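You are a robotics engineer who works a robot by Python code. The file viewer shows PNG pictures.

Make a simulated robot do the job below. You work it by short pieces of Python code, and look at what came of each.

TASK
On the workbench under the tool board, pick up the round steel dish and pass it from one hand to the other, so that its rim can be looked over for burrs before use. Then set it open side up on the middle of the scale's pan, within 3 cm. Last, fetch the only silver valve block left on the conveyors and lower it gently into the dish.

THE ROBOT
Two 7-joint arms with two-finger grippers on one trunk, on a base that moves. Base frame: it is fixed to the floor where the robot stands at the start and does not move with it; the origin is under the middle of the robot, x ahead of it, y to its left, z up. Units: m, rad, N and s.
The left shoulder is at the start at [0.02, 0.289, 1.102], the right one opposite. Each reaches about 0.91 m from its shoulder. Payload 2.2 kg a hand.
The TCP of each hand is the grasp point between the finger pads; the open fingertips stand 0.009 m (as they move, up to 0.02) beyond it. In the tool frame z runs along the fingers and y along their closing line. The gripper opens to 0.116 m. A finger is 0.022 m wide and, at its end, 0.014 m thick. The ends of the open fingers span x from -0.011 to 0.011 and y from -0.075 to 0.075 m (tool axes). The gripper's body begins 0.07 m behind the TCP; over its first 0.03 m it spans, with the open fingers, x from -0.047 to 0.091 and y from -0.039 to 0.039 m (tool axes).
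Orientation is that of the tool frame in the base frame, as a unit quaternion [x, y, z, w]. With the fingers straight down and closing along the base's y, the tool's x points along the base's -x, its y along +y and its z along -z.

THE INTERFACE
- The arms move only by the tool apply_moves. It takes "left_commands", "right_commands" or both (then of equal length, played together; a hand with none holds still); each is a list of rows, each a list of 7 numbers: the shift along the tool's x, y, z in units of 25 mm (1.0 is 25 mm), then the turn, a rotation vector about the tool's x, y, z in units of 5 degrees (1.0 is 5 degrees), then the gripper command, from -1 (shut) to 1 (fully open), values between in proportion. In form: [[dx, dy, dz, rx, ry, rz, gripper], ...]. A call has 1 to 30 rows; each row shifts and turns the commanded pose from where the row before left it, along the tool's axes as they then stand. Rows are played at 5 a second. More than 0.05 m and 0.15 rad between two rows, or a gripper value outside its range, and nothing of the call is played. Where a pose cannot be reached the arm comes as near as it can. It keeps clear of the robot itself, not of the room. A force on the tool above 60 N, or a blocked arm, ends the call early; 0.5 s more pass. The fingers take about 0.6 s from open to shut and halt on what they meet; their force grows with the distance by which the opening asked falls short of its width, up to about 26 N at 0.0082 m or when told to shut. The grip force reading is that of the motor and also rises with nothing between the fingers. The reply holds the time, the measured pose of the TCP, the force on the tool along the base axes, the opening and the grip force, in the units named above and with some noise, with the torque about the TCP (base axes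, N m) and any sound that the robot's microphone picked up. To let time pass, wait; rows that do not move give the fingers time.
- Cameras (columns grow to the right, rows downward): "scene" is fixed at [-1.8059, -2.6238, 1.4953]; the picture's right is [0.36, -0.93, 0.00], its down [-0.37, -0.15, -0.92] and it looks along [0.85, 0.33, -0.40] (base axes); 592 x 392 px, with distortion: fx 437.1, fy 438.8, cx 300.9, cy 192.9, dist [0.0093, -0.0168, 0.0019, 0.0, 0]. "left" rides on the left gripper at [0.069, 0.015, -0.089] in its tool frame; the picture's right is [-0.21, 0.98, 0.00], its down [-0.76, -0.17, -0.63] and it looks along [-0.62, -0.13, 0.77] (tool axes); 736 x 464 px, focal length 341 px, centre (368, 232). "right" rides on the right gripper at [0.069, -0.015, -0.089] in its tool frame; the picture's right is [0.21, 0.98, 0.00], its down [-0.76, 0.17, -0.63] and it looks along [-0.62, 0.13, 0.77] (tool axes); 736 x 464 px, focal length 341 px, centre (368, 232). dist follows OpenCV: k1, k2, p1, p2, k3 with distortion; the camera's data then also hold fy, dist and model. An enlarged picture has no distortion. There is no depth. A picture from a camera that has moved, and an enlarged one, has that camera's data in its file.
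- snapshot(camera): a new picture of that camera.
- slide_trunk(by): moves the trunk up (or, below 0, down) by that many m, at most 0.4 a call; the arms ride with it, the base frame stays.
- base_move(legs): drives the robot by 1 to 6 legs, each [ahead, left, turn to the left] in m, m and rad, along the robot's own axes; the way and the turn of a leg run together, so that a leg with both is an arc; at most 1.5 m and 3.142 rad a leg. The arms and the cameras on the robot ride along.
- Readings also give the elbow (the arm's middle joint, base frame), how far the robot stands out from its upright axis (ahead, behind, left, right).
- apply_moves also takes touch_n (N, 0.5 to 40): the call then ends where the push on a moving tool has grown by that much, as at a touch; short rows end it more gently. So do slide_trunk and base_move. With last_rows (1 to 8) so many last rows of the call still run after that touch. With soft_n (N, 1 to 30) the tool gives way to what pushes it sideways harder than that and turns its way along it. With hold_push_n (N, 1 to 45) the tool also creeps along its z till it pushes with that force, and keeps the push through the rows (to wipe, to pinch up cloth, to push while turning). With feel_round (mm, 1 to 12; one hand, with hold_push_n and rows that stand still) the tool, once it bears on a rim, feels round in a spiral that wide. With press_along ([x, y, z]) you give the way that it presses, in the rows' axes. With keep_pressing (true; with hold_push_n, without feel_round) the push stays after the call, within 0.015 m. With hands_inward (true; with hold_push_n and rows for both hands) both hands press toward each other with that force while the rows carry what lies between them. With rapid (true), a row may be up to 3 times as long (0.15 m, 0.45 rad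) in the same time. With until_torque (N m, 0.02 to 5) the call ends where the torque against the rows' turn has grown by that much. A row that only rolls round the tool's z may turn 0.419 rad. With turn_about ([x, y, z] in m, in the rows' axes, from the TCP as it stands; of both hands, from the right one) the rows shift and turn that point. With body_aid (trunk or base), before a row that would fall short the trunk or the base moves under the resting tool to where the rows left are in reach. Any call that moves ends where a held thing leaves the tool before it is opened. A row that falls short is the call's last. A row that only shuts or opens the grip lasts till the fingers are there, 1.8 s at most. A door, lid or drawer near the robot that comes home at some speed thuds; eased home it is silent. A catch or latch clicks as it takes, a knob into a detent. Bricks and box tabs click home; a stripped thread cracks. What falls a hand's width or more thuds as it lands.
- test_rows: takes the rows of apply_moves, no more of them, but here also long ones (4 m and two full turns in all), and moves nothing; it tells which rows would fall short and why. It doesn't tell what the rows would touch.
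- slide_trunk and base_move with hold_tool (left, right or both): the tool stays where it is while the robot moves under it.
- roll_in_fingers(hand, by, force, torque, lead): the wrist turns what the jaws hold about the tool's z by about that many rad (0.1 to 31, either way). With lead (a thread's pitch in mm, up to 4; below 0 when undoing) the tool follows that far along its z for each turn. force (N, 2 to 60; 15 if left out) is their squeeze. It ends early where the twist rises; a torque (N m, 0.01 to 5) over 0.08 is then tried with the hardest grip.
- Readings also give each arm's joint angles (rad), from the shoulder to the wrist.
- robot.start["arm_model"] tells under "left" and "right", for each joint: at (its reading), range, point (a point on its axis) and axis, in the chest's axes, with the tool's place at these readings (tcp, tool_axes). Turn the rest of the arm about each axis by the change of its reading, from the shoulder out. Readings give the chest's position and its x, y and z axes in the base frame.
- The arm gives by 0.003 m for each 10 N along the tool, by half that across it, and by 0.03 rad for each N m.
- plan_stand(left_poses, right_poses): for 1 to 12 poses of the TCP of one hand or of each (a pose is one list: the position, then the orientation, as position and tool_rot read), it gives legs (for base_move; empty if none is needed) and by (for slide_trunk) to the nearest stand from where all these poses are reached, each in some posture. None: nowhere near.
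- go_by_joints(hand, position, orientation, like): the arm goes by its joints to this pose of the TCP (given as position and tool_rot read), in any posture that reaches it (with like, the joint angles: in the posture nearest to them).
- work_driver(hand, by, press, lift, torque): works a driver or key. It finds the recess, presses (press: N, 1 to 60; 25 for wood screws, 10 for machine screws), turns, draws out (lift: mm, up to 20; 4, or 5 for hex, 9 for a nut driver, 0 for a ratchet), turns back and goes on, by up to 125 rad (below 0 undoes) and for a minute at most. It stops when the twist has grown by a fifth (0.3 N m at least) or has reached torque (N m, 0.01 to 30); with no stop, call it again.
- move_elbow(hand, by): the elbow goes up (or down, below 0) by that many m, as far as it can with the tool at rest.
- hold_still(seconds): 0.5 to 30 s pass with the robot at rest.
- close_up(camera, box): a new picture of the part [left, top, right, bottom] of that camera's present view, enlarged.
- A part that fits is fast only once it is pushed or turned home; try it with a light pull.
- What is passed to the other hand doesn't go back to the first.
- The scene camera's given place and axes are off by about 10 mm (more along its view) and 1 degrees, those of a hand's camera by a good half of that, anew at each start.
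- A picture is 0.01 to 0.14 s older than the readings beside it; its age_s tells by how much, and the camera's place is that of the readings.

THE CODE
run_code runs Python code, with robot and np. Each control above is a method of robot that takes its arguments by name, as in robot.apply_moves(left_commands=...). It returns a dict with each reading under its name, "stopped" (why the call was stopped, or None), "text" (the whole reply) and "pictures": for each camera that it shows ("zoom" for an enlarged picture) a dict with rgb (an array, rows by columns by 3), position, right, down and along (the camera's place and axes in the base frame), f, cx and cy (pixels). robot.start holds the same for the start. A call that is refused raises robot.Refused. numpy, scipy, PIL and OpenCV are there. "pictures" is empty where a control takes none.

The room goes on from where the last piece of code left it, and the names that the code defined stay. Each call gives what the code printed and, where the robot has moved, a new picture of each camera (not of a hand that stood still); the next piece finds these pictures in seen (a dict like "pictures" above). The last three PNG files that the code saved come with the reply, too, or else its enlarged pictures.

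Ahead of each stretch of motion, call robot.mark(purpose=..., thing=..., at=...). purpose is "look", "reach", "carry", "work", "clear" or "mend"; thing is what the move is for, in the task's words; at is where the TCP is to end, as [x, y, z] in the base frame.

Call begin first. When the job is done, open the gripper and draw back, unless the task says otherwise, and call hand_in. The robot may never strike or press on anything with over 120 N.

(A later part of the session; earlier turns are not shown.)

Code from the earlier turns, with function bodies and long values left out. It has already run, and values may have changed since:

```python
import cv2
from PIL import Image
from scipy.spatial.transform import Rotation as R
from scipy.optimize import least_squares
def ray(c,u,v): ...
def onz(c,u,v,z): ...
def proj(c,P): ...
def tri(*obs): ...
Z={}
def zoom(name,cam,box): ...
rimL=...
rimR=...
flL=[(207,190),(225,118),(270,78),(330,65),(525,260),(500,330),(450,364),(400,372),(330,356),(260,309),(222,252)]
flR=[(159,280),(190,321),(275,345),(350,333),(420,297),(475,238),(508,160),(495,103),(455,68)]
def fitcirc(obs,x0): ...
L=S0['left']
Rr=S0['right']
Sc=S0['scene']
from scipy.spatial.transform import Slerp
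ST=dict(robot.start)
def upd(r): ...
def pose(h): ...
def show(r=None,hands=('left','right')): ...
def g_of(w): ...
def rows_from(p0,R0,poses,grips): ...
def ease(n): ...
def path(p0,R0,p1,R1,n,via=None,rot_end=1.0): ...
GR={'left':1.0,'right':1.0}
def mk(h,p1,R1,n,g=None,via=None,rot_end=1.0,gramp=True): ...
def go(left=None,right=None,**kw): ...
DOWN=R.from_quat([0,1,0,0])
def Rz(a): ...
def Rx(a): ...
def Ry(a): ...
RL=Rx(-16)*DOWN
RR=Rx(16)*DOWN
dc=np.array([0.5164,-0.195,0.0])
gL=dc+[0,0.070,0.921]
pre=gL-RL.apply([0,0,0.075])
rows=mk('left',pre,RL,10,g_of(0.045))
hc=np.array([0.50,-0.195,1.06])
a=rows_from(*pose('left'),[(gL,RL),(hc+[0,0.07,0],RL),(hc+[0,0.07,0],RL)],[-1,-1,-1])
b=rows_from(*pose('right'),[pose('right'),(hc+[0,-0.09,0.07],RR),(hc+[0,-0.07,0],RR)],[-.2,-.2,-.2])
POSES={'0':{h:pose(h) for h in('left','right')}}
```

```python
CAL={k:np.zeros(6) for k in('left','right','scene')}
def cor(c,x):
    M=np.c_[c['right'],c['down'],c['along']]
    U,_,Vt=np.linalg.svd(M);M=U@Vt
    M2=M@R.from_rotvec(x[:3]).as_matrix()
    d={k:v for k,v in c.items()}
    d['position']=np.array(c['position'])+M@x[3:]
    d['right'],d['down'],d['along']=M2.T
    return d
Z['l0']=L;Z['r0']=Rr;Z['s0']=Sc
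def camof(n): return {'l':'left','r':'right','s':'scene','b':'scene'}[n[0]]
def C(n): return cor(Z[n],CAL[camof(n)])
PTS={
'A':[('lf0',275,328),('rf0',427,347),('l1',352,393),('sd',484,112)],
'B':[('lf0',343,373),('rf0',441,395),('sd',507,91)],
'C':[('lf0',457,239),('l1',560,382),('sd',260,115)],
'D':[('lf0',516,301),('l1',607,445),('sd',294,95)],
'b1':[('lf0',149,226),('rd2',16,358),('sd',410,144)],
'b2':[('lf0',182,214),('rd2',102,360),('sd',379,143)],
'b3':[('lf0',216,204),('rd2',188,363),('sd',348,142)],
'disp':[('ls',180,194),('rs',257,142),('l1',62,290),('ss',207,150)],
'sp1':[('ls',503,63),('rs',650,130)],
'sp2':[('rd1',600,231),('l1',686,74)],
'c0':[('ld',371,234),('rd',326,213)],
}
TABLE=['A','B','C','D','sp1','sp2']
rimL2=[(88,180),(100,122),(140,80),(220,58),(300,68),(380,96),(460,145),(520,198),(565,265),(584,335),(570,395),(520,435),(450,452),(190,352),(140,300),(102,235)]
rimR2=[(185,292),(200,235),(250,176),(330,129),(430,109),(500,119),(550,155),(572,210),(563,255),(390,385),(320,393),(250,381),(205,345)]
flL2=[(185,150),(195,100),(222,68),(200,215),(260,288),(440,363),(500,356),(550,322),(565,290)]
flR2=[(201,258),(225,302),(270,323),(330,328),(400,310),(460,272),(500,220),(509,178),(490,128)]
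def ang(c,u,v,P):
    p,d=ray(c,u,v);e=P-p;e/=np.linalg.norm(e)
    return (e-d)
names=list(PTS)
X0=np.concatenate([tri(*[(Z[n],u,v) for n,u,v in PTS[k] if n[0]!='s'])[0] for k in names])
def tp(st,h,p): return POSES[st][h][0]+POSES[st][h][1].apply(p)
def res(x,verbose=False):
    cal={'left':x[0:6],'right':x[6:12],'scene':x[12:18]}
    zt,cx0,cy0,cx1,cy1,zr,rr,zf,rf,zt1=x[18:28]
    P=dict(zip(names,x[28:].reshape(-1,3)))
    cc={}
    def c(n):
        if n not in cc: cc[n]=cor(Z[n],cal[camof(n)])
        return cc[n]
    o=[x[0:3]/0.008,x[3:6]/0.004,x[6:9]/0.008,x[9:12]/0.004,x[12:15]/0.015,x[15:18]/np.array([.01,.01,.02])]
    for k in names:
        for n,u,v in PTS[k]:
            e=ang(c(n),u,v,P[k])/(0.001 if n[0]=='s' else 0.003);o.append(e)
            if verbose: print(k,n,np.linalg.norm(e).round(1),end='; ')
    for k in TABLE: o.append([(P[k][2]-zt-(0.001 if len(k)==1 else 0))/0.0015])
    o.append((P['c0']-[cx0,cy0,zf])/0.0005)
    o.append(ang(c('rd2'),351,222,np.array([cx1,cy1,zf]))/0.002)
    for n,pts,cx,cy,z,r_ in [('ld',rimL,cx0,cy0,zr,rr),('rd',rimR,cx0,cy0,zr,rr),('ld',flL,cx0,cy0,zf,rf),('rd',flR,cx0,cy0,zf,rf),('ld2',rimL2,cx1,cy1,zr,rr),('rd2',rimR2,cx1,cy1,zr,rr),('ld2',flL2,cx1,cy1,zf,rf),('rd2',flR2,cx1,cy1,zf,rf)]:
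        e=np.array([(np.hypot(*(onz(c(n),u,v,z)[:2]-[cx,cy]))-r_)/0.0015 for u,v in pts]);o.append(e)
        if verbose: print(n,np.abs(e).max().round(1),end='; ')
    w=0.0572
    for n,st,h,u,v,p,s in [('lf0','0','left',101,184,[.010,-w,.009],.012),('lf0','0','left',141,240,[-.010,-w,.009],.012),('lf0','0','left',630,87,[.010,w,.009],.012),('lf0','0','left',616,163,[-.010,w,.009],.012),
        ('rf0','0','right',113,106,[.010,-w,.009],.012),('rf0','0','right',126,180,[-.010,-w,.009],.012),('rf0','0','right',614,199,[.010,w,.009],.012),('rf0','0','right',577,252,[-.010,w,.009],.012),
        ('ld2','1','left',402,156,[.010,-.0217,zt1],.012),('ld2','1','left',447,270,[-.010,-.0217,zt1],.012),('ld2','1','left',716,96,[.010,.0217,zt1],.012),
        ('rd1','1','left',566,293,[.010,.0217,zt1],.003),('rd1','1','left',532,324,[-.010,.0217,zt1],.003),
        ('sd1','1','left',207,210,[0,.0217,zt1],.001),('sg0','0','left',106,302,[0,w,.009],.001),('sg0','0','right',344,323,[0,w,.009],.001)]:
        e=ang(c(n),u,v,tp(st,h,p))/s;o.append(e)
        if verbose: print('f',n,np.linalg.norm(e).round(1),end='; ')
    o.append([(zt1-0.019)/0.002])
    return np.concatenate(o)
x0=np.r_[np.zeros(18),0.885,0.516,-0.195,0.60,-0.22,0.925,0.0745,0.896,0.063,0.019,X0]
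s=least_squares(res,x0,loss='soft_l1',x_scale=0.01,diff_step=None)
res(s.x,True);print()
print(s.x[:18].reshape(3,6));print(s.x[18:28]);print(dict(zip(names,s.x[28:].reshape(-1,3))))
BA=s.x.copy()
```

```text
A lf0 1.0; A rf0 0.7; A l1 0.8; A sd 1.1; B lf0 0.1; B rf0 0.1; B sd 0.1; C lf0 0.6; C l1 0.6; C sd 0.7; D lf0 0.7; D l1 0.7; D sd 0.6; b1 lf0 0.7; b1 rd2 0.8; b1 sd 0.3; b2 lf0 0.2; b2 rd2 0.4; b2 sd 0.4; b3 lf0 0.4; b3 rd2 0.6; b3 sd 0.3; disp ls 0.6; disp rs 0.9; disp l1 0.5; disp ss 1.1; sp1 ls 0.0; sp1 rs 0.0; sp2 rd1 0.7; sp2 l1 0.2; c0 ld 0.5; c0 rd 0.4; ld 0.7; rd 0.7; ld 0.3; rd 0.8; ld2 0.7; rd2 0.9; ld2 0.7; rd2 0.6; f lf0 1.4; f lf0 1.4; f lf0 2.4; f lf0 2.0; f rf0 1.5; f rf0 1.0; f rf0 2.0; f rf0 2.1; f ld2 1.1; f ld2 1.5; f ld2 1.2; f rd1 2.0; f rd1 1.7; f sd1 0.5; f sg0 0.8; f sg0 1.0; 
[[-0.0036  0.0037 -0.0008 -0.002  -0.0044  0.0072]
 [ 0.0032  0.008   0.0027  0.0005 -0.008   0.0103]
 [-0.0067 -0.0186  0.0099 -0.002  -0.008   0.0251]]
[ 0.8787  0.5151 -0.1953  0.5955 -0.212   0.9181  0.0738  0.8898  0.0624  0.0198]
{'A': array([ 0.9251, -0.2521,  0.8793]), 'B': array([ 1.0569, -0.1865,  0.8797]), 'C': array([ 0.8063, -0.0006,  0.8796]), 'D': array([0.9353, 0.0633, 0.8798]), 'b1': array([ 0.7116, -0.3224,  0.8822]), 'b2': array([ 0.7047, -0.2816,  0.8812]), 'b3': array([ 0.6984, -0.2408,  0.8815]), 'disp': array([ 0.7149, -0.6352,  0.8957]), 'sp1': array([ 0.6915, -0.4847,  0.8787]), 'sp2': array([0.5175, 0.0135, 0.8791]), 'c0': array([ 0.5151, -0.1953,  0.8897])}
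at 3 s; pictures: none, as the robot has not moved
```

```python
import inspect
FING=[('lf0','0','left',101,184,1,-1,0,.008),('lf0','0','left',141,240,-1,-1,0,.008),('lf0','0','left',630,87,1,1,0,.008),('lf0','0','left',616,163,-1,1,0,.008),
 ('rf0','0','right',113,106,1,-1,0,.008),('rf0','0','right',126,180,-1,-1,0,.008),('rf0','0','right',614,199,1,1,0,.008),('rf0','0','right',577,252,-1,1,0,.008),
 ('ld2','1','left',402,156,1,-1,1,.008),('ld2','1','left',447,270,-1,-1,1,.008),('ld2','1','left',716,96,1,1,1,.008),
 ('rd1','1','left',566,293,1,1,1,.003),('rd1','1','left',532,324,-1,1,1,.003),
 ('sd1','1','left',207,210,0,1,1,.001),('sg0','0','left',106,302,0,1,0,.001),('sg0','0','right',344,323,0,1,0,.001)]
def res(x,verbose=False,usef=True):
    cal={'left':x[0:6],'right':x[6:12],'scene':x[12:18]}
    zt,cx0,cy0,cx1,cy1,zr,rr,zf,rf,zt1,zt0,hw,dw=x[18:31]
    P=dict(zip(names,x[31:].reshape(-1,3)))
    cc={}
    def c(n):
        if n not in cc: cc[n]=cor(Z[n],cal[camof(n)])
        return cc[n]
    o=[x[0:3]/0.008,x[3:6]/0.004,x[6:9]/0.008,x[9:12]/0.004,x[12:15]/0.015,x[15:18]/np.array([.01,.01,.02])]
    for k in names:
        for n,u,v in PTS[k]:
            e=ang(c(n),u,v,P[k])/(0.001 if n[0]=='s' else 0.003);o.append(e)
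            if verbose: print(k,n,np.linalg.norm(e).round(1),end='; ')
    for k in TABLE: o.append([(P[k][2]-zt-(0.001 if len(k)==1 else 0))/0.0015])
    o.append((P['c0']-[cx0,cy0,zf])/0.0005)
    o.append(ang(c('rd2'),351,222,np.array([cx1,cy1,zf]))/0.002)
    for n,pts,cx,cy,z,r_ in [('ld',rimL,cx0,cy0,zr,rr),('rd',rimR,cx0,cy0,zr,rr),('ld',flL,cx0,cy0,zf,rf),('rd',flR,cx0,cy0,zf,rf),('ld2',rimL2,cx1,cy1,zr,rr),('rd2',rimR2,cx1,cy1,zr,rr),('ld2',flL2,cx1,cy1,zf,rf),('rd2',flR2,cx1,cy1,zf,rf)]:
        e=np.array([(np.hypot(*(onz(c(n),u,v,z)[:2]-[cx,cy]))-r_)/0.0015 for u,v in pts]);o.append(e)
        if verbose: print(n,np.abs(e).max().round(1),end='; ')
    if usef:
      for n,st,h,u,v,sx,sy,k,s in FING:
        p=[sx*hw,sy*((0.0572,0.0217)[k]+dw),(zt0,zt1)[k]]
        e=ang(c(n),u,v,tp(st,h,p))/s;o.append(e)
        if verbose: print('f',n,np.linalg.norm(e).round(1),end='; ')
    o.append([(zt1-0.019)/0.02,(zt0-0.009)/0.02,(hw-0.011)/0.003,dw/0.002])
    return np.concatenate(o)
x0=np.r_[np.zeros(18),0.885,0.516,-0.195,0.60,-0.22,0.925,0.0745,0.896,0.063,0.019,0.009,0.011,0,X0]
for usef in(False,True):
    s=least_squares(res,x0,loss='soft_l1',x_scale=0.01,kwargs={'usef':usef})
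    res(s.x,True,usef);print()
    print(s.x[:18].reshape(3,6));print(s.x[18:31]);print('sd',np.sqrt(np.diag(np.linalg.inv(s.jac.T@s.jac)))[18:31])
print(dict(zip(names,s.x[31:].reshape(-1,3))))
BA=s.x.copy()
```

```text
A lf0 0.6; A rf0 0.4; A l1 0.4; A sd 0.8; B lf0 0.2; B rf0 0.3; B sd 0.4; C lf0 0.4; C l1 0.3; C sd 0.1; D lf0 0.2; D l1 0.3; D sd 0.1; b1 lf0 0.5; b1 rd2 0.5; b1 sd 0.1; b2 lf0 0.1; b2 rd2 0.1; b2 sd 0.1; b3 lf0 0.4; b3 rd2 0.3; b3 sd 0.3; disp ls 0.1; disp rs 0.1; disp l1 0.1; disp ss 0.2; sp1 ls 0.3; sp1 rs 0.2; sp2 rd1 0.3; sp2 l1 0.1; c0 ld 0.3; c0 rd 0.1; ld 0.8; rd 0.6; ld 0.5; rd 0.6; ld2 0.6; rd2 0.9; ld2 0.5; rd2 0.7; 
[[-0.0022  0.0075 -0.0007  0.0003  0.0011 -0.0003]
 [ 0.0032  0.0059  0.0013  0.0008 -0.0025  0.0021]
 [-0.0003 -0.0132 -0.0018 -0.0013 -0.0008 -0.0005]]
[ 0.8827  0.5166 -0.193   0.5983 -0.2092  0.923   0.0748  0.8941  0.0633  0.019   0.009   0.011   0.    ]
sd [0.0038 0.0035 0.0031 0.0036 0.0031 0.003  0.0006 0.0031 0.0006 0.02   0.02   0.003  0.002 ]
A lf0 0.6; A rf0 0.6; A l1 0.5; A sd 1.1; B lf0 0.1; B rf0 0.3; B sd 0.1; C lf0 0.2; C l1 0.2; C sd 0.5; D lf0 0.3; D l1 0.2; D sd 0.4; b1 lf0 0.6; b1 rd2 0.6; b1 sd 0.2; b2 lf0 0.1; b2 rd2 0.3; b2 sd 0.3; b3 lf0 0.4; b3 rd2 0.5; b3 sd 0.2; disp ls 0.4; disp rs 0.5; disp l1 0.2; disp ss 0.7; sp1 ls 0.3; sp1 rs 0.2; sp2 rd1 0.5; sp2 l1 0.2; c0 ld 0.3; c0 rd 0.2; ld 0.8; rd 0.5; ld 0.4; rd 0.7; ld2 0.4; rd2 0.8; ld2 0.6; rd2 0.6; f lf0 1.5; f lf0 1.4; f lf0 1.5; f lf0 0.9; f rf0 0.8; f rf0 0.2; f rf0 0.5; f rf0 0.8; f ld2 2.6; f ld2 3.3; f ld2 4.7; f rd1 1.8; f rd1 1.6; f sd1 0.1; f sg0 1.0; f sg0 1.0; 
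[[-0.0022  0.0094 -0.0004 -0.0037 -0.0002 -0.0012]
 [ 0.0023  0.0115  0.0011 -0.0008 -0.0044  0.0031]
 [-0.0046 -0.0183  0.0085 -0.0006 -0.007   0.0161]]
[ 0.8855  0.5137 -0.1948  0.5946 -0.2107  0.925   0.0742  0.8965  0.0627  0.0142  0.0027  0.0101  0.0036]
sd [0.003  0.0014 0.001  0.0014 0.001  0.0022 0.0003 0.0023 0.0004 0.0029 0.0028 0.0005 0.0012]
{'A': array([ 0.9257, -0.2498,  0.886 ]), 'B': array([ 1.0577, -0.1841,  0.8866]), 'C': array([0.8066, 0.0028, 0.8866]), 'D': array([0.9368, 0.0676, 0.8867]), 'b1': array([ 0.7111, -0.3215,  0.8889]), 'b2': array([ 0.704 , -0.2807,  0.888 ]), 'b3': array([ 0.6976, -0.2398,  0.8884]), 'disp': array([ 0.7155, -0.6351,  0.9014]), 'sp1': array([ 0.6914, -0.4843,  0.8853]), 'sp2': array([0.5158, 0.0172, 0.8856]), 'c0': array([ 0.5136, -0.1948,  0.8964])}
at 3 s; pictures: none, as the robot has not moved
```

```python
s_a=least_squares(res,x0,loss='soft_l1',x_scale=0.01,kwargs={'usef':False}).x
xm=(s_a+BA)/2
CAL={'left':xm[0:6],'right':xm[6:12],'scene':xm[12:18]}
dc=np.array([0.596,-0.210,0])
for yaw in(0,10,15,25,35):
    Rg=Rz(yaw)*Rx(-17)*DOWN
    g=dc+Rz(yaw).apply([0,0.0705,0.920])
    pre=g-Rg.apply([0,0,0.04])
    a=rows_from(*pose('left'),[(pre,Rg),(g,Rg),(g+[0,0,.03],Rg),(hc+[0,.07,0],Rx(-17)*DOWN)],[-.2]*4)
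    print(yaw,g,robot.test_rows(left_commands=a)['text'])
```

```text
0 [ 0.596  -0.1395  0.92  ] every row is in reach
10 [ 0.5838 -0.1406  0.92  ] every row is in reach
15 [ 0.5778 -0.1419  0.92  ] every row is in reach
25 [ 0.5662 -0.1461  0.92  ] every row is in reach
35 [ 0.5556 -0.1522  0.92  ] every row is in reach
at 3 s; pictures: scene
```

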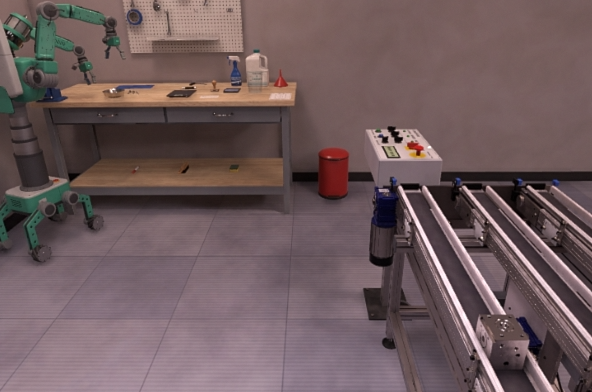

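```python
yaw=15
RgL=Rz(yaw)*Rx(-17)*DOWN
gL=dc+Rz(yaw).apply([0,0.070,0.918])
pre=gL-RgL.apply([0,0,0.036])
robot.mark(purpose='reach',thing='round steel dish',at=list(map(float,gL)))
r=go(left=mk('left',pre,RgL,6,via=[pre-RgL.apply([0,0,0.03])]))
POSES['2']={h:pose(h) for h in('left','right')}
zoom('ld3','left',[150,90,530,330])
zoom('rd3','right',[430,150,680,308])
zoom('sd3','scene',[65,55,164,120])
```

```text
t 4.9 stopped None base [-0.002, 0.002, -0.001] trunk [-0.246, 0.244]
left [0.5757, -0.1336, 0.9531] [-0.129, 0.981, -0.146, 0.017] F [0.8, -0.7, 0.8] T [-0.02, -0.03, 0.02] open 0.0434 grip 0.1 q [2.098, -0.325, 0.689, 0.974, -0.298, -0.935, 0.988]
ld3 {'position': array([ 0.4992, -0.1115,  1.0333]), 'right': array([-0.0332,  0.9569, -0.2885]), 'down': array([0.7275, 0.221 , 0.6494]), 'along': array([ 0.6852, -0.1884, -0.7035]), 'f': 659.0, 'cx': 422.1, 'cy': 274.5, 'age_s': 0.014} (464, 736, 3)
rd3 {'position': array([ 0.3487, -0.4667,  1.266 ]), 'right': array([-0.2136,  0.977 ,  0.0032]), 'down': array([0.757 , 0.1634, 0.6327]), 'along': array([ 0.6176,  0.1376, -0.7744]), 'f': 1001.0, 'cx': -181.2, 'cy': 240.8, 'age_s': 0.021} (464, 736, 3)
sd3 {'position': array([-1.8059, -2.6238,  1.4953]), 'right': array([ 0.3644, -0.9312,  0.    ]), 'down': array([-0.3728, -0.1459, -0.9164]), 'along': array([ 0.8534,  0.3339, -0.4003]), 'f': 2611.0, 'cx': 1409.2, 'cy': 824.8, 'age_s': 0.103} (393, 592, 3)
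at 5 s; pictures: scene, left, 035_zoom.png, 036_zoom.png, 037_zoom.png
```

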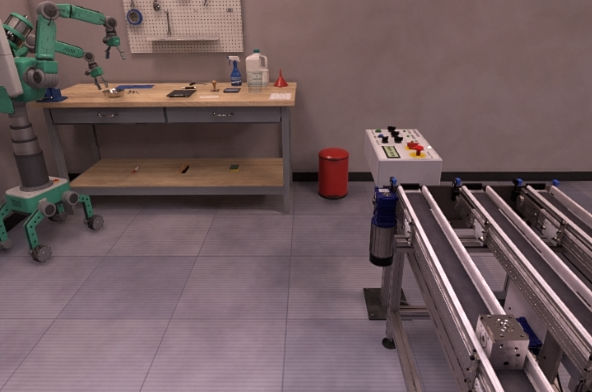

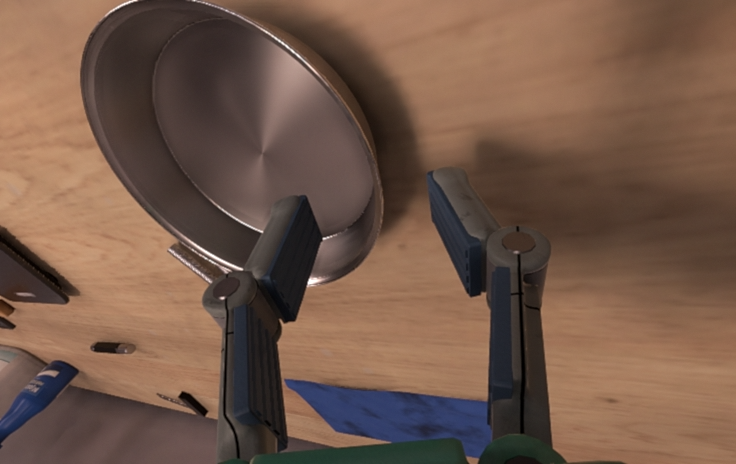

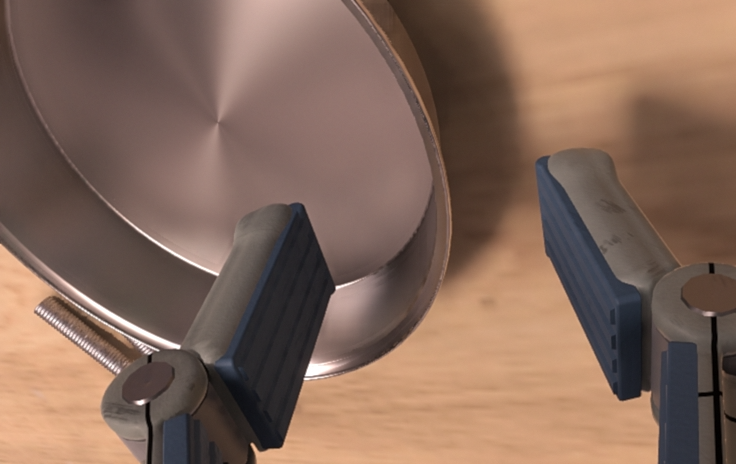

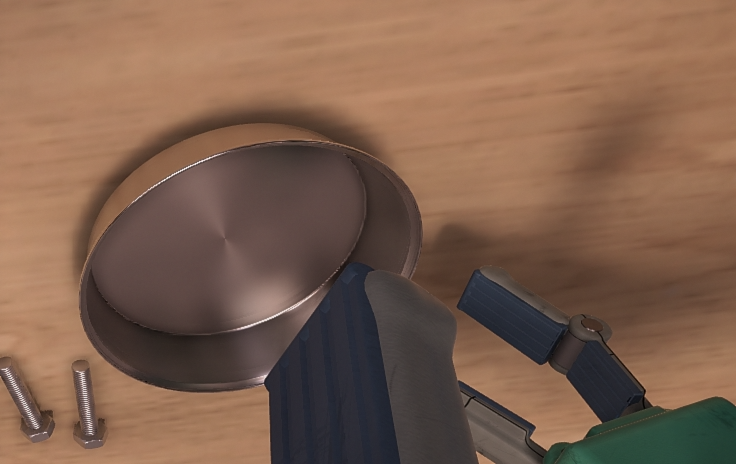

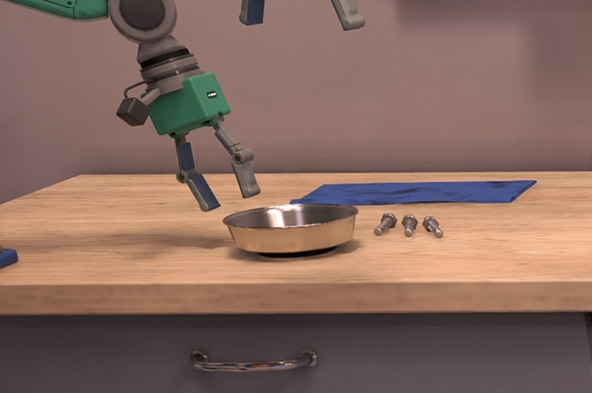

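```python
Z['l2']=seen['left']
print(tri((C('ld3'),218,123),(C('rd3'),225,239)))
rim3=[(81,70),(92,20),(100,148),(140,205),(190,247),(330,285),(365,259),(383,205),(370,145),(330,85),(270,30)]
print(fitcirc([(C('l2'),rim3),(C('rd2'),rimR2)],[0.596,-0.21,0.924,0.074]))
print('finger', tri((C('ld3'),540,160),(C('rd3'),477,269)), pose('left')[1].inv().apply(tri((C('ld3'),540,160),(C('rd3'),477,269))[0]-pose('left')[0]))
```

```text
(array([ 0.5966, -0.2095,  0.8943]), [0.0002, 0.0002])
(array([ 0.5967, -0.2095,  0.9232,  0.0749]), np.float64(0.0014404876900920849))
finger (array([ 0.5644, -0.1184,  0.9314]), [0.0004, 0.0004]) [0.0069 0.0231 0.0157]
at 5 s; pictures: none, as the robot has not moved
```

```python
dc=np.array([0.5966,-0.2095,0])
gL=dc+Rz(yaw).apply([0,0.070,0.9175])
r=go(left=mk('left',gL,RgL,4),touch_n=6)
if r['stopped'] is None:
    r=go(left=[[0,0,0,0,0,0,-1]]*3)
zoom('sd4','scene',[65,55,164,120])
zoom('rd4','right',[430,150,680,308])
```

```text
t 6.8 stopped None base [-0.002, 0.002, -0.001] trunk [-0.246, 0.244]
left [0.5784, -0.1411, 0.917] [-0.131, 0.98, -0.145, 0.021] F [0.4, 0.5, -0.2] T [-0.01, 0.03, 0.05] open 0.0434 grip 0.0 q [2.025, -0.347, 0.686, 0.942, -0.356, -0.899, 1.018]
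t 8.2 stopped None base [-0.002, 0.002, -0.001] trunk [-0.246, 0.244]
left [0.5797, -0.1408, 0.9181] [-0.131, 0.98, -0.146, 0.021] F [-0.8, -0.2, 0.4] T [-0.01, -0.03, -0.06] open 0.0045 grip 25.7 q [2.025, -0.344, 0.688, 0.946, -0.354, -0.895, 1.016]
sd4 {'position': array([-1.8059, -2.6238,  1.4953]), 'right': array([ 0.3644, -0.9312,  0.    ]), 'down': array([-0.3728, -0.1459, -0.9164]), 'along': array([ 0.8534,  0.3339, -0.4003]), 'f': 2611.0, 'cx': 1409.2, 'cy': 824.8, 'age_s': 0.05} (393, 592, 3)
rd4 {'position': array([ 0.3484, -0.4667,  1.2661]), 'right': array([-0.2135,  0.977 ,  0.0032]), 'down': array([0.7568, 0.1633, 0.6329]), 'along': array([ 0.6178,  0.1376, -0.7742]), 'f': 1001.0, 'cx': -181.2, 'cy': 240.8, 'age_s': 0.035} (464, 736, 3)
at 8 s; pictures: scene, left, 041_zoom.png, 042_zoom.png
```

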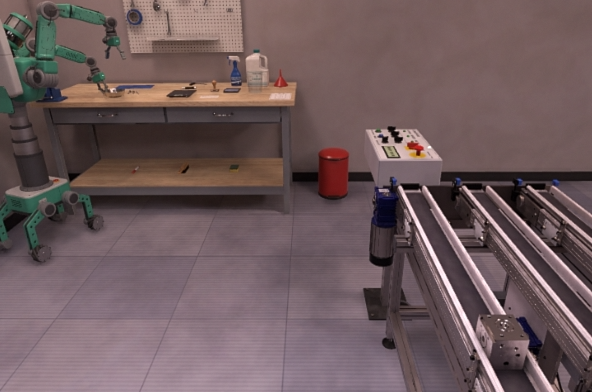

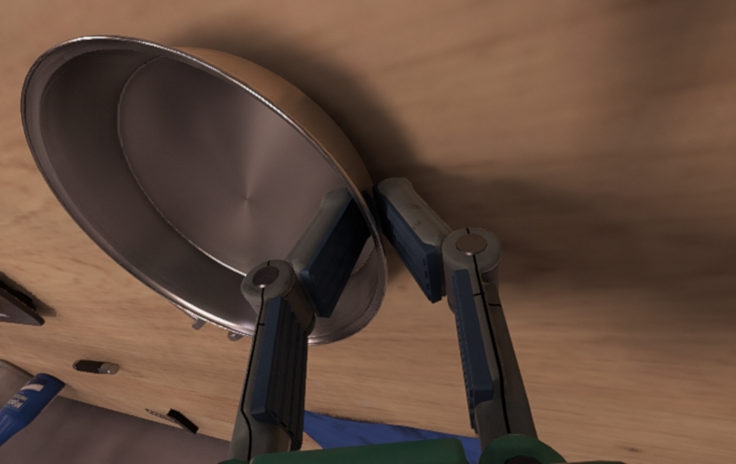

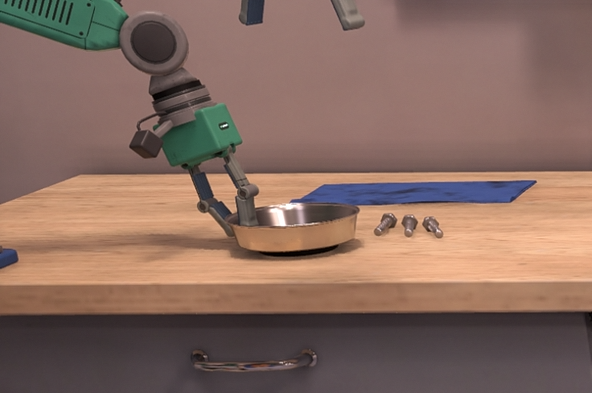

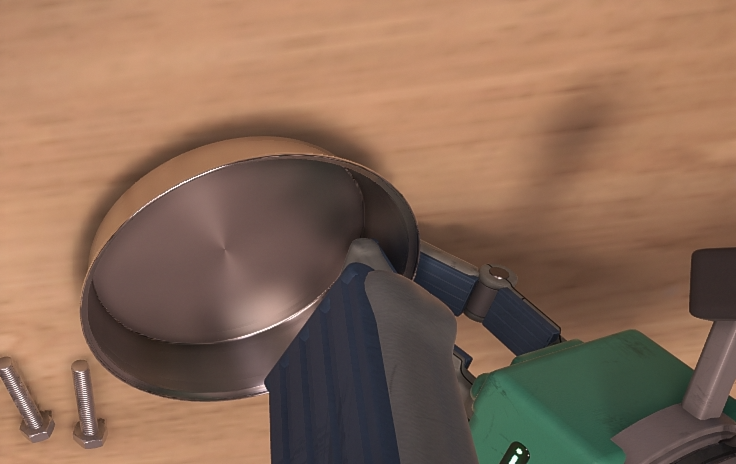

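```python
Z['l3']=seen['left'];POSES['3']={h:pose(h) for h in('left','right')}
hc=np.array([0.535,-0.205,1.02])
RgR=Rz(yaw)*Rx(17)*DOWN
hL=hc+Rz(yaw).apply([0,0.07,0]);hR=hc+Rz(yaw).apply([0,-0.07,0])
preR=hR-RgR.apply([0,0,0.06])
a=mk('left',hL,RgL,11,via=[pose('left')[0]+[0,0,0.07]])
b=mk('right',preR,RgR,11,g_of(0.045),via=[preR-RgR.apply([0,0,0.07])])
t=robot.test_rows(left_commands=a,right_commands=b)['text'];print(t)
if 'every row' in t:
    robot.mark(purpose='carry',thing='round steel dish',at=list(map(float,hL)))
    r=go(left=a,right=b)
    POSES['4']={h:pose(h) for h in('left','right')}
    zoom('sd5','scene',[55,35,154,100])
```

```text
every row is in reach
t 11.5 stopped None base [-0.002, 0.002, -0.001] trunk [-0.246, 0.244]
left [0.5158, -0.1367, 1.018] [-0.127, 0.981, -0.147, 0.017] F [0.0, 0.2, -1.8] T [0.16, 0.06, 0.0] open 0.0047 grip 26.0 q [2.314, -0.26, 0.801, 1.215, -0.314, -0.918, 1.11]
right [0.5563, -0.2888, 1.0787] [-0.129, 0.981, 0.146, -0.019] F [-0.8, -0.1, -0.3] T [0.01, 0.03, 0.0] open 0.0438 grip 0.0 q [2.555, 0.058, -0.08, 1.391, 0.283, -1.276, -0.461]
sd5 {'position': array([-1.8059, -2.6238,  1.4953]), 'right': array([ 0.3644, -0.9312,  0.    ]), 'down': array([-0.3728, -0.1459, -0.9164]), 'along': array([ 0.8534,  0.3339, -0.4003]), 'f': 2608.9, 'cx': 1468.4, 'cy': 943.4, 'age_s': 0.067} (393, 592, 3)
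at 12 s; pictures: scene, right, left, 046_zoom.png
```

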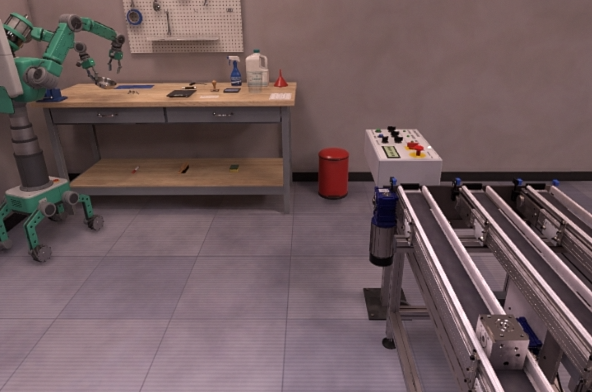

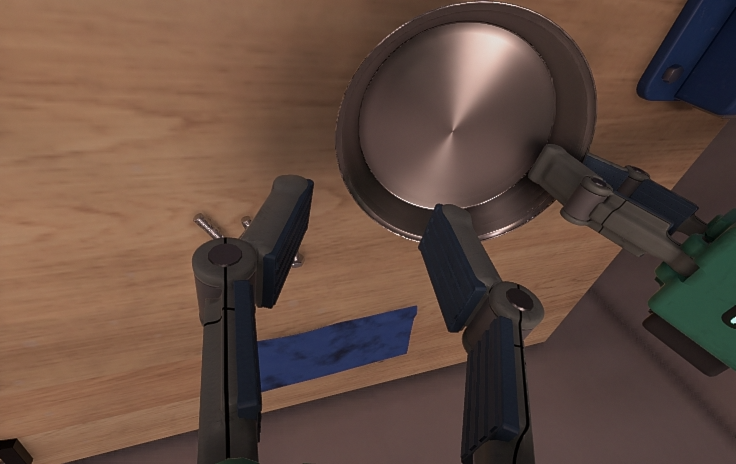

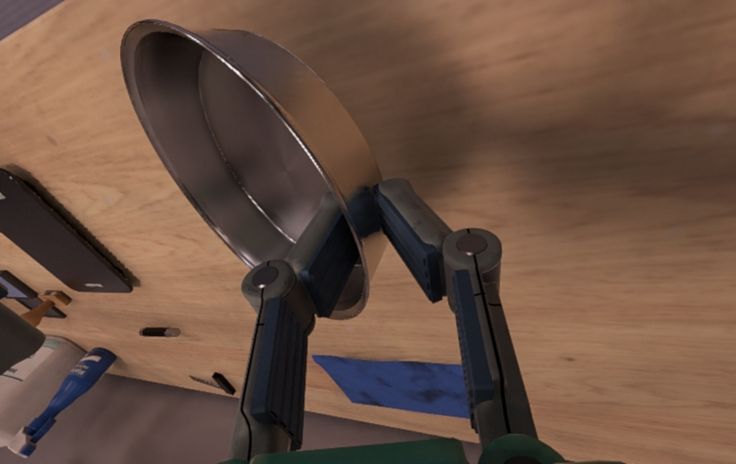

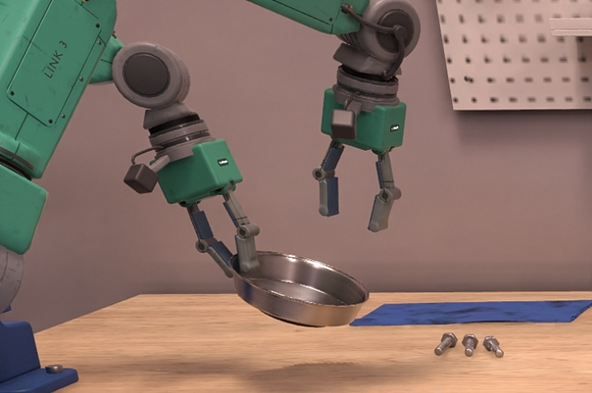

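```python
Z['l4']=seen['left'];Z['r4']=seen['right']
RRIM,RFL,DEP=0.0748,0.0632,0.0289
def fitdish(obs,x0,cen=()):
    # x: rim centre, tilt (nx,ny)
    def f(x):
        n=np.array([x[3],x[4],1]);n/=np.linalg.norm(n);o=[]
        for c,pts,kind in obs:
            c0=x[:3]-(DEP*n if kind=='f' else 0);rad=RFL if kind=='f' else RRIM
            e1=np.cross(n,[1,0,0]);e1/=np.linalg.norm(e1);e2=np.cross(n,e1)
            th=np.linspace(0,2*np.pi,1500)
            uv=proj(c,c0+rad*(np.outer(np.cos(th),e1)+np.outer(np.sin(th),e2)))
            for p in pts:
                d=np.linalg.norm(uv-p,axis=1);i=min(d.argmin(),len(th)-2);t=uv[i+1]-uv[i];t/=np.linalg.norm(t)
                w=np.array(p)-uv[i];o.append((t[0]*w[1]-t[1]*w[0])*341/c['f'])
        for c,u,v in cen: o+=list((proj(c,x[:3]-DEP*n)[0]-[u,v])*341/c['f'])
        return o
    s=least_squares(f,x0,x_scale=[.01,.01,.01,.1,.1]);n=np.array([s.x[3],s.x[4],1]);n/=np.linalg.norm(n)
    return s.x[:3],n,np.abs(s.fun).max()
rim4R=[(335,140),(345,88),(380,42),(430,11),(482,1),(540,15),(580,50),(596,105),(588,152),(545,211),(500,235),(410,239),(370,216),(345,180)]
fl4R=[(359,125),(375,72),(415,36),(465,22),(520,37),(550,75),(555,115),(520,180),(470,207),(410,203),(372,170)]
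rim4L=[(121,55),(128,28),(150,19),(200,37),(260,88),(305,145),(345,205),(369,290),(360,313),(340,320),(240,259),(190,198),(150,135),(128,88)]
cD,nD,e=fitdish([(C('r4'),rim4R,'r'),(C('r4'),fl4R,'f'),(C('l4'),rim4L,'r')],[.535,-.205,1.0,0,-.2],[(C('r4'),453,131)])
print(cD,nD,e,np.degrees(np.arccos(nD[2])))
print('in yaw frame',Rz(-yaw).apply(nD),Rz(-yaw).apply(cD-pose('left')[0]))
rim3L=[(22,105),(35,60),(95,35),(160,45),(240,80),(310,135),(365,205),(387,275),(370,322),(325,344),(240,334),(160,297),(90,238),(40,168)]
fl3L=[(117,125),(130,78),(165,56),(135,182),(180,232),(240,265)]
print(fitdish([(C('l3'),rim3L,'r'),(C('l3'),fl3L,'f')],[.6,-.21,.923,0,0],[(C('l3'),246,200),(C('rd4'),225,249)]))
zoom('l4z','left',[250,140,500,330])
zoom('r4z','right',[480,110,680,236])
```

```text
[ 0.5399 -0.2031  0.9974] [ 0.1059 -0.3601  0.9269] 2.351940364625181 22.04658657791504
in yaw frame [ 0.0091 -0.3753  0.9269] [ 0.0061 -0.0703 -0.0206]
(array([ 0.6019, -0.2057,  0.9221]), array([-0.0006,  0.0027,  1.    ]), np.float64(6.977778892396032))
l4z {'position': array([ 0.4386, -0.1147,  1.0999]), 'right': array([-0.0324,  0.9577, -0.2859]), 'down': array([0.7271, 0.2189, 0.6506]), 'along': array([ 0.6857, -0.1868, -0.7035]), 'f': 832.4, 'cx': 350.9, 'cy': 224.7, 'age_s': 0.045} (464, 736, 3)
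r4z {'position': array([ 0.5001, -0.3452,  1.1613]), 'right': array([-0.4506,  0.8462,  0.2843]), 'down': array([0.7375, 0.1733, 0.6528]), 'along': array([ 0.5032,  0.5038, -0.7021]), 'f': 1254.3, 'cx': -412.2, 'cy': 449.1, 'age_s': 0.019} (464, 736, 3)
at 12 s; pictures: 048_zoom.png, 049_zoom.png
```

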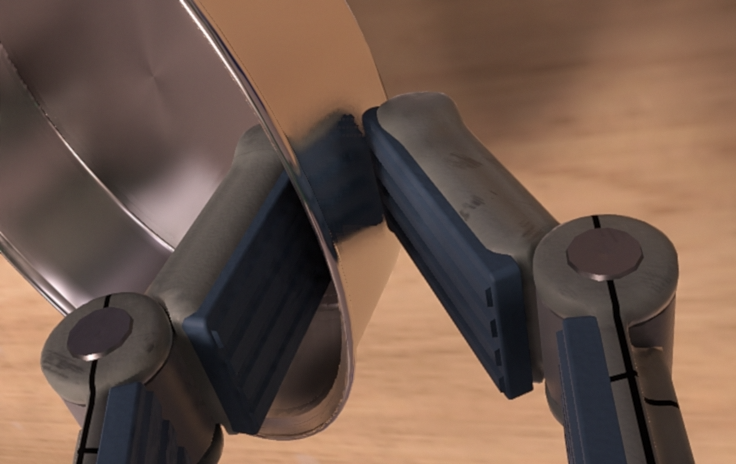

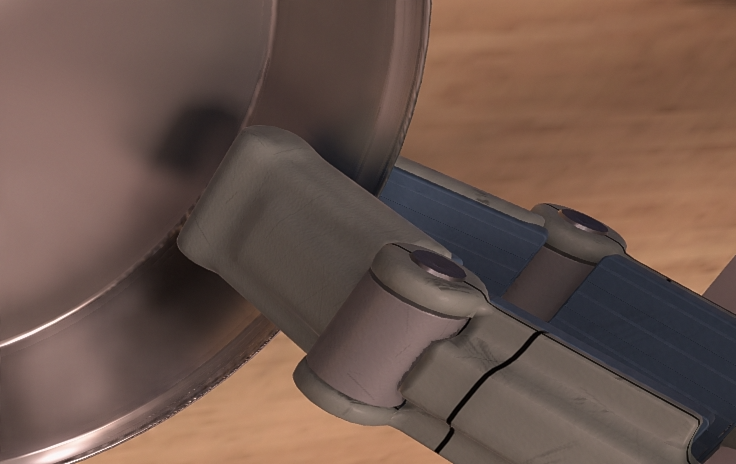

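```python
TH=22.0
def room(p): return Rz(-TH).apply(p)
def unroom(p): return Rz(TH).apply(p)
zs=0.900
for n,pts in [('rs',[(230,66),(320,57),(380,98),(527,370),(500,405),(250,432),(190,400),(257,142)]),('ls',[(0,205),(130,107),(200,110),(540,292),(0,265),(430,462),(180,194),(115,160),(42,214),(108,247),(42,252)]),('ss',[(154,157),(296,159),(341,121),(203,121),(278,150)])]:
    for p in pts: print(n,p,room(onz(C(n),*p,zs)))
print('edge')
for n,pts in [('r0',[(0,187),(300,138),(600,95),(735,75)]),('l0',[(0,205),(212,0)]),('s0',[(32,103),(295,100)])]:
    for p in pts: print(p,room(onz(C(n),*p,0.884)))
print('floor')
for p in [(287,213),(43,261),(96,230),(333,198),(388,344),(365,288),(368,319),(287,256),(284,391),(215,215),(140,391)]:
    print(p,room(onz(C('s0'),*p,0)))
for z in(0.8,0.85,0.9,0.95):
    print(z,[room(onz(C('b'),*p,z))[:2] for p in[(116,86),(315,85),(415,238),(215,238)]], room(onz(C('s0'),398,186,z-0.04)))
ax=np.cross(nD,[0,0,1]);lev=R.from_rotvec(ax/np.linalg.norm(ax)*np.arccos(nD[2]))
pL,QL=pose('left')
cN=np.array([0.54,-0.195,1.015])
pL2=cN+lev.apply(pL-cD);QL2=lev*QL
RgR=Rz(yaw)*Rx(37)*DOWN
tipR=cN+Rz(yaw).apply([0,-0.0662,-0.0195])
gR=tipR-RgR.apply([0,0,0.017])
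preR=gR-RgR.apply([0,0,0.045])
a=mk('left',pL2,QL2,7);b=mk('right',preR,RgR,7)
print(pL2,gR,preR,robot.test_rows(left_commands=a,right_commands=b)['text'])
```

```text
rs (230, 66) [ 0.39   -0.8504  0.9   ]
rs (320, 57) [ 0.3918 -0.8151  0.9   ]
rs (380, 98) [ 0.4146 -0.8015  0.9   ]
rs (527, 370) [ 0.5851 -0.804   0.9   ]
rs (500, 405) [ 0.6089 -0.8264  0.9   ]
rs (250, 432) [ 0.6082 -0.9563  0.9   ]
rs (190, 400) [ 0.5788 -0.972   0.9   ]
rs (257, 142) [ 0.4278 -0.8591  0.9   ]
ls (0, 205) [ 0.3893 -0.9276  0.9   ]
ls (130, 107) [ 0.3913 -0.8237  0.9   ]
ls (200, 110) [ 0.4069 -0.8038  0.9   ]
ls (540, 292) [ 0.5456 -0.803   0.9   ]
ls (0, 265) [ 0.4068 -0.9713  0.9   ]
ls (430, 462) [ 0.5957 -0.9742  0.9   ]
ls (180, 194) [ 0.4267 -0.8613  0.9   ]
ls (115, 160) [ 0.4024 -0.8606  0.9   ]
ls (42, 214) [ 0.4014 -0.9201  0.9   ]
ls (108, 247) [ 0.4265 -0.9213  0.9   ]
ls (42, 252) [ 0.4127 -0.9472  0.9   ]
ss (154, 157) [ 0.3861 -0.8089  0.9   ]
ss (296, 159) [ 0.367  -0.9779  0.9   ]
ss (341, 121) [ 0.6002 -0.9784  0.9   ]
ss (203, 121) [ 0.6085 -0.806   0.9   ]
ss (278, 150) [ 0.421  -0.9441  0.9   ]
edge
(0, 187) [ 0.298  -1.0597  0.884 ]
(300, 138) [ 0.2985 -0.6643  0.884 ]
(600, 95) [ 0.3055 -0.3304  0.884 ]
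(735, 75) [ 0.3076 -0.1951  0.884 ]
(0, 205) [ 0.3019 -0.7382  0.884 ]
(212, 0) [ 0.3083 -0.319   0.884 ]
(32, 103) [0.2769 0.0616 0.884 ]
(295, 100) [ 0.2893 -1.7038  0.884 ]
floor
(287, 213) [ 0.3725 -1.628   0.    ]
(43, 261) [-0.2801 -0.0992  0.    ]
(96, 230) [ 0.1247 -0.2616  0.    ]
(333, 198) [ 0.6443 -2.      0.    ]
(388, 344) [-1.0297 -2.1519  0.    ]
(365, 288) [-0.589  -2.1011  0.    ]
(368, 319) [-0.8518 -2.0816  0.    ]
(287, 256) [-0.2451 -1.6473  0.    ]
(284, 391) [-1.2989 -1.6677  0.    ]
(215, 215) [ 0.348  -1.0773  0.    ]
(140, 391) [-1.2945 -1.0612  0.    ]
0.8 [array([-1.7981, -2.1775]), array([-1.7982, -2.2575]), array([-1.8854, -2.2564]), array([-1.8848, -2.1823])] [-0.9089 -2.1637  0.76  ]
0.85 [array([-1.8592, -2.1471]), array([-1.8593, -2.2215]), array([-1.9402, -2.2204]), array([-1.9397, -2.1516])] [-1.0272 -2.136   0.81  ]
0.9 [array([-1.9203, -2.1168]), array([-1.9204, -2.1854]), array([-1.9951, -2.1844]), array([-1.9946, -2.1209])] [-1.1454 -2.1082  0.86  ]
0.95 [array([-1.9814, -2.0865]), array([-1.9815, -2.1493]), array([-2.0499, -2.1484]), array([-2.0495, -2.0902])] [-1.2636 -2.0805  0.91  ]
[ 0.5152 -0.1262  1.0076] [ 0.5598 -0.2688  1.0091] [ 0.5668 -0.295   1.045 ] every row is in reach
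at 12 s; pictures: scene
```

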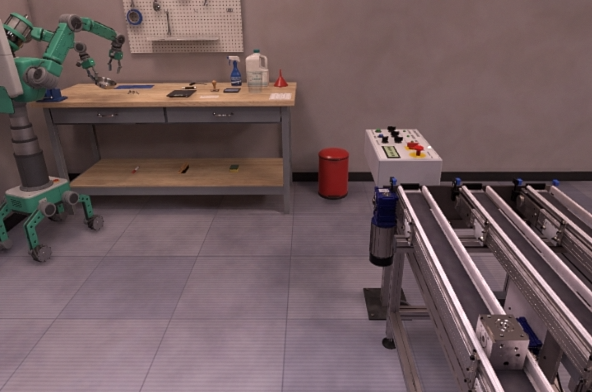

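```python
robot.mark(purpose='reach',thing='round steel dish',at=list(map(float,gR)))
r=go(left=a,right=b)
POSES['5']={h:pose(h) for h in('left','right')}
zoom('sd6','scene',[55,35,154,100])
def overlay(c,cen,n,fn):
    im=c['rgb'].copy()
    e1=np.cross(n,[1,0,0]);e1/=np.linalg.norm(e1);e2=np.cross(n,e1);th=np.linspace(0,2*np.pi,60)
    for c0,rad in((cen,RRIM),(cen-DEP*np.array(n),RFL),(cen-DEP*np.array(n),0)):
        for u,v in proj(c,c0+rad*(np.outer(np.cos(th),e1)+np.outer(np.sin(th),e2))):
            cv2.circle(im,(int(round(u)),int(round(v))),1,(0,255,0),-1)
    Image.fromarray(im).save(fn)
Z['l5']=robot.snapshot(camera='left')['pictures']['left'];Z['r5']=robot.snapshot(camera='right')['pictures']['right']
overlay(C('l5'),cN,[0,0,1.],'a.png');overlay(C('r5'),cN,[0,0,1.],'b.png');Image.fromarray(Z['sd6']['rgb']).save('c.png')
```

```text
t 13.4 stopped None base [-0.002, 0.002, -0.001] trunk [-0.246, 0.244]
left [0.5141, -0.1277, 1.0094] [-0.12, 0.934, -0.332, 0.05] F [1.2, -0.1, -3.9] T [0.19, 0.02, 0.01] open 0.0047 grip 26.1 q [2.281, -0.026, 0.855, 1.566, -0.33, -0.391, 1.016]
right [0.5673, -0.2949, 1.0453] [-0.124, 0.94, 0.315, -0.04] F [0.9, -0.6, 0.7] T [0.0, -0.02, -0.03] open 0.0438 grip 0.1 q [2.402, 0.251, -0.009, 1.29, 0.412, -1.386, -0.555]
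sd6 {'position': array([-1.8059, -2.6238,  1.4953]), 'right': array([ 0.3644, -0.9312,  0.    ]), 'down': array([-0.3728, -0.1459, -0.9164]), 'along': array([ 0.8534,  0.3339, -0.4003]), 'f': 2608.9, 'cx': 1468.4, 'cy': 943.4, 'age_s': 0.061} (393, 592, 3)
at 13 s; pictures: scene, right, left, a.png, b.png, c.png
```

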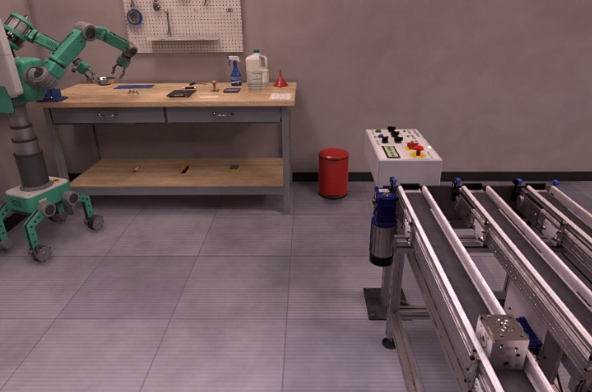

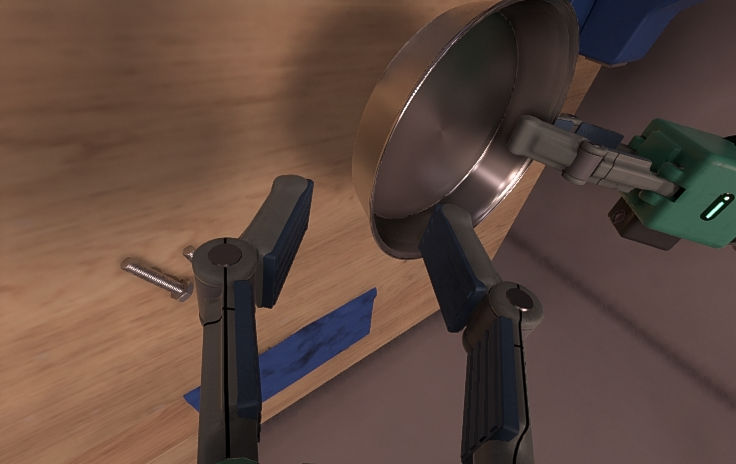

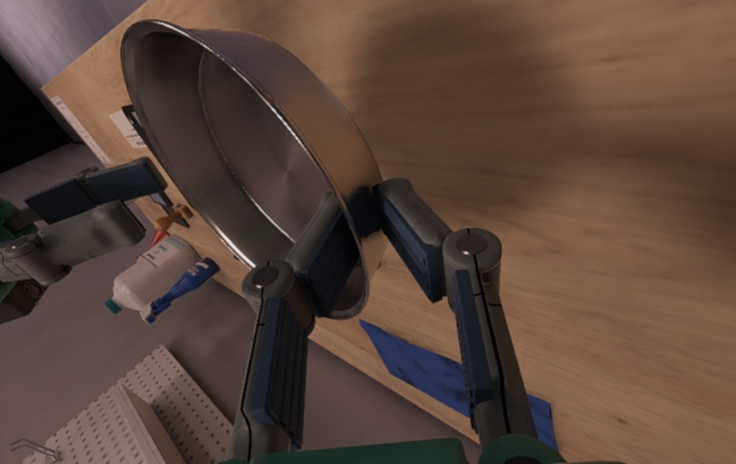

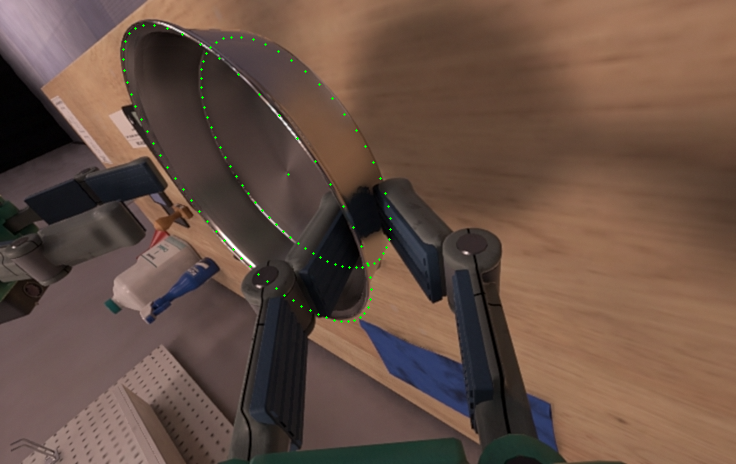

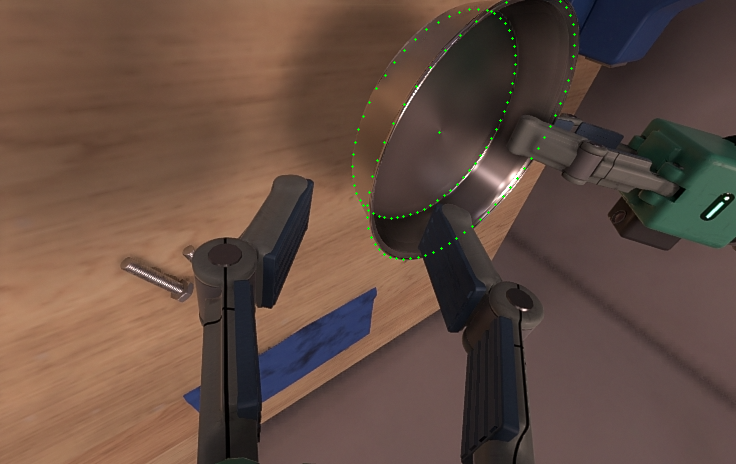

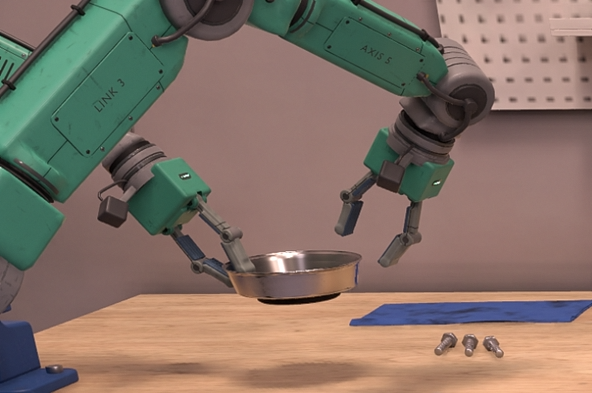

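```python
gR=cN+Rz(yaw).apply([0,-0.0752,-0.006])
robot.mark(purpose='reach',thing='round steel dish',at=list(map(float,gR)))
r=go(right=mk('right',gR,RgR,5),touch_n=5)
if r['stopped'] is None:
    r=go(right=[[0,0,0,0,0,0,-1]]*3)
show()
zoom('sd7','scene',[55,35,154,100])
Z['l6']=robot.snapshot(camera='left')['pictures']['left']
Image.fromarray(Z['l6']['rgb']).save('a.png');Image.fromarray(Z['sd7']['rgb']).save('b.png')
```

```text
t 15.6 stopped None base [-0.002, 0.002, -0.001] trunk [-0.246, 0.244]
right [0.5586, -0.2671, 1.0101] [-0.123, 0.94, 0.316, -0.042] F [-0.1, -0.4, 0.2] T [0.0, -0.03, -0.01] open 0.0438 grip 0.1 q [2.381, 0.23, 0.023, 1.386, 0.431, -1.271, -0.574]
t 16.9 stopped None base [-0.002, 0.002, -0.001] trunk [-0.246, 0.244]
right [0.5598, -0.2669, 1.0089] [-0.126, 0.941, 0.312, -0.041] F [0.4, -3.6, 0.3] T [-0.08, -0.12, 0.18] open 0.0059 grip 25.5 q [2.377, 0.23, 0.021, 1.381, 0.426, -1.272, -0.578]
t 16.9 stopped None base [-0.002, 0.002, -0.001] trunk [-0.246, 0.244]
left [0.5151, -0.1266, 1.0093] [-0.119, 0.935, -0.331, 0.05] F [0.1, 2.6, -1.7] T [0.11, 0.12, 0.01] open 0.0047 grip 25.5 q [2.281, -0.021, 0.855, 1.566, -0.33, -0.394, 1.014]
right [0.5598, -0.2669, 1.0089] [-0.126, 0.941, 0.312, -0.041] F [0.4, -3.6, 0.3] T [-0.08, -0.12, 0.18] open 0.0059 grip 25.5 q [2.377, 0.23, 0.021, 1.381, 0.426, -1.272, -0.578]
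sd7 {'position': array([-1.8059, -2.6238,  1.4953]), 'right': array([ 0.3644, -0.9312,  0.    ]), 'down': array([-0.3728, -0.1459, -0.9164]), 'along': array([ 0.8534,  0.3339, -0.4003]), 'f': 2608.9, 'cx': 1468.4, 'cy': 943.4, 'age_s': 0.098} (393, 592, 3)
at 17 s; pictures: scene, right, a.png, b.png
```

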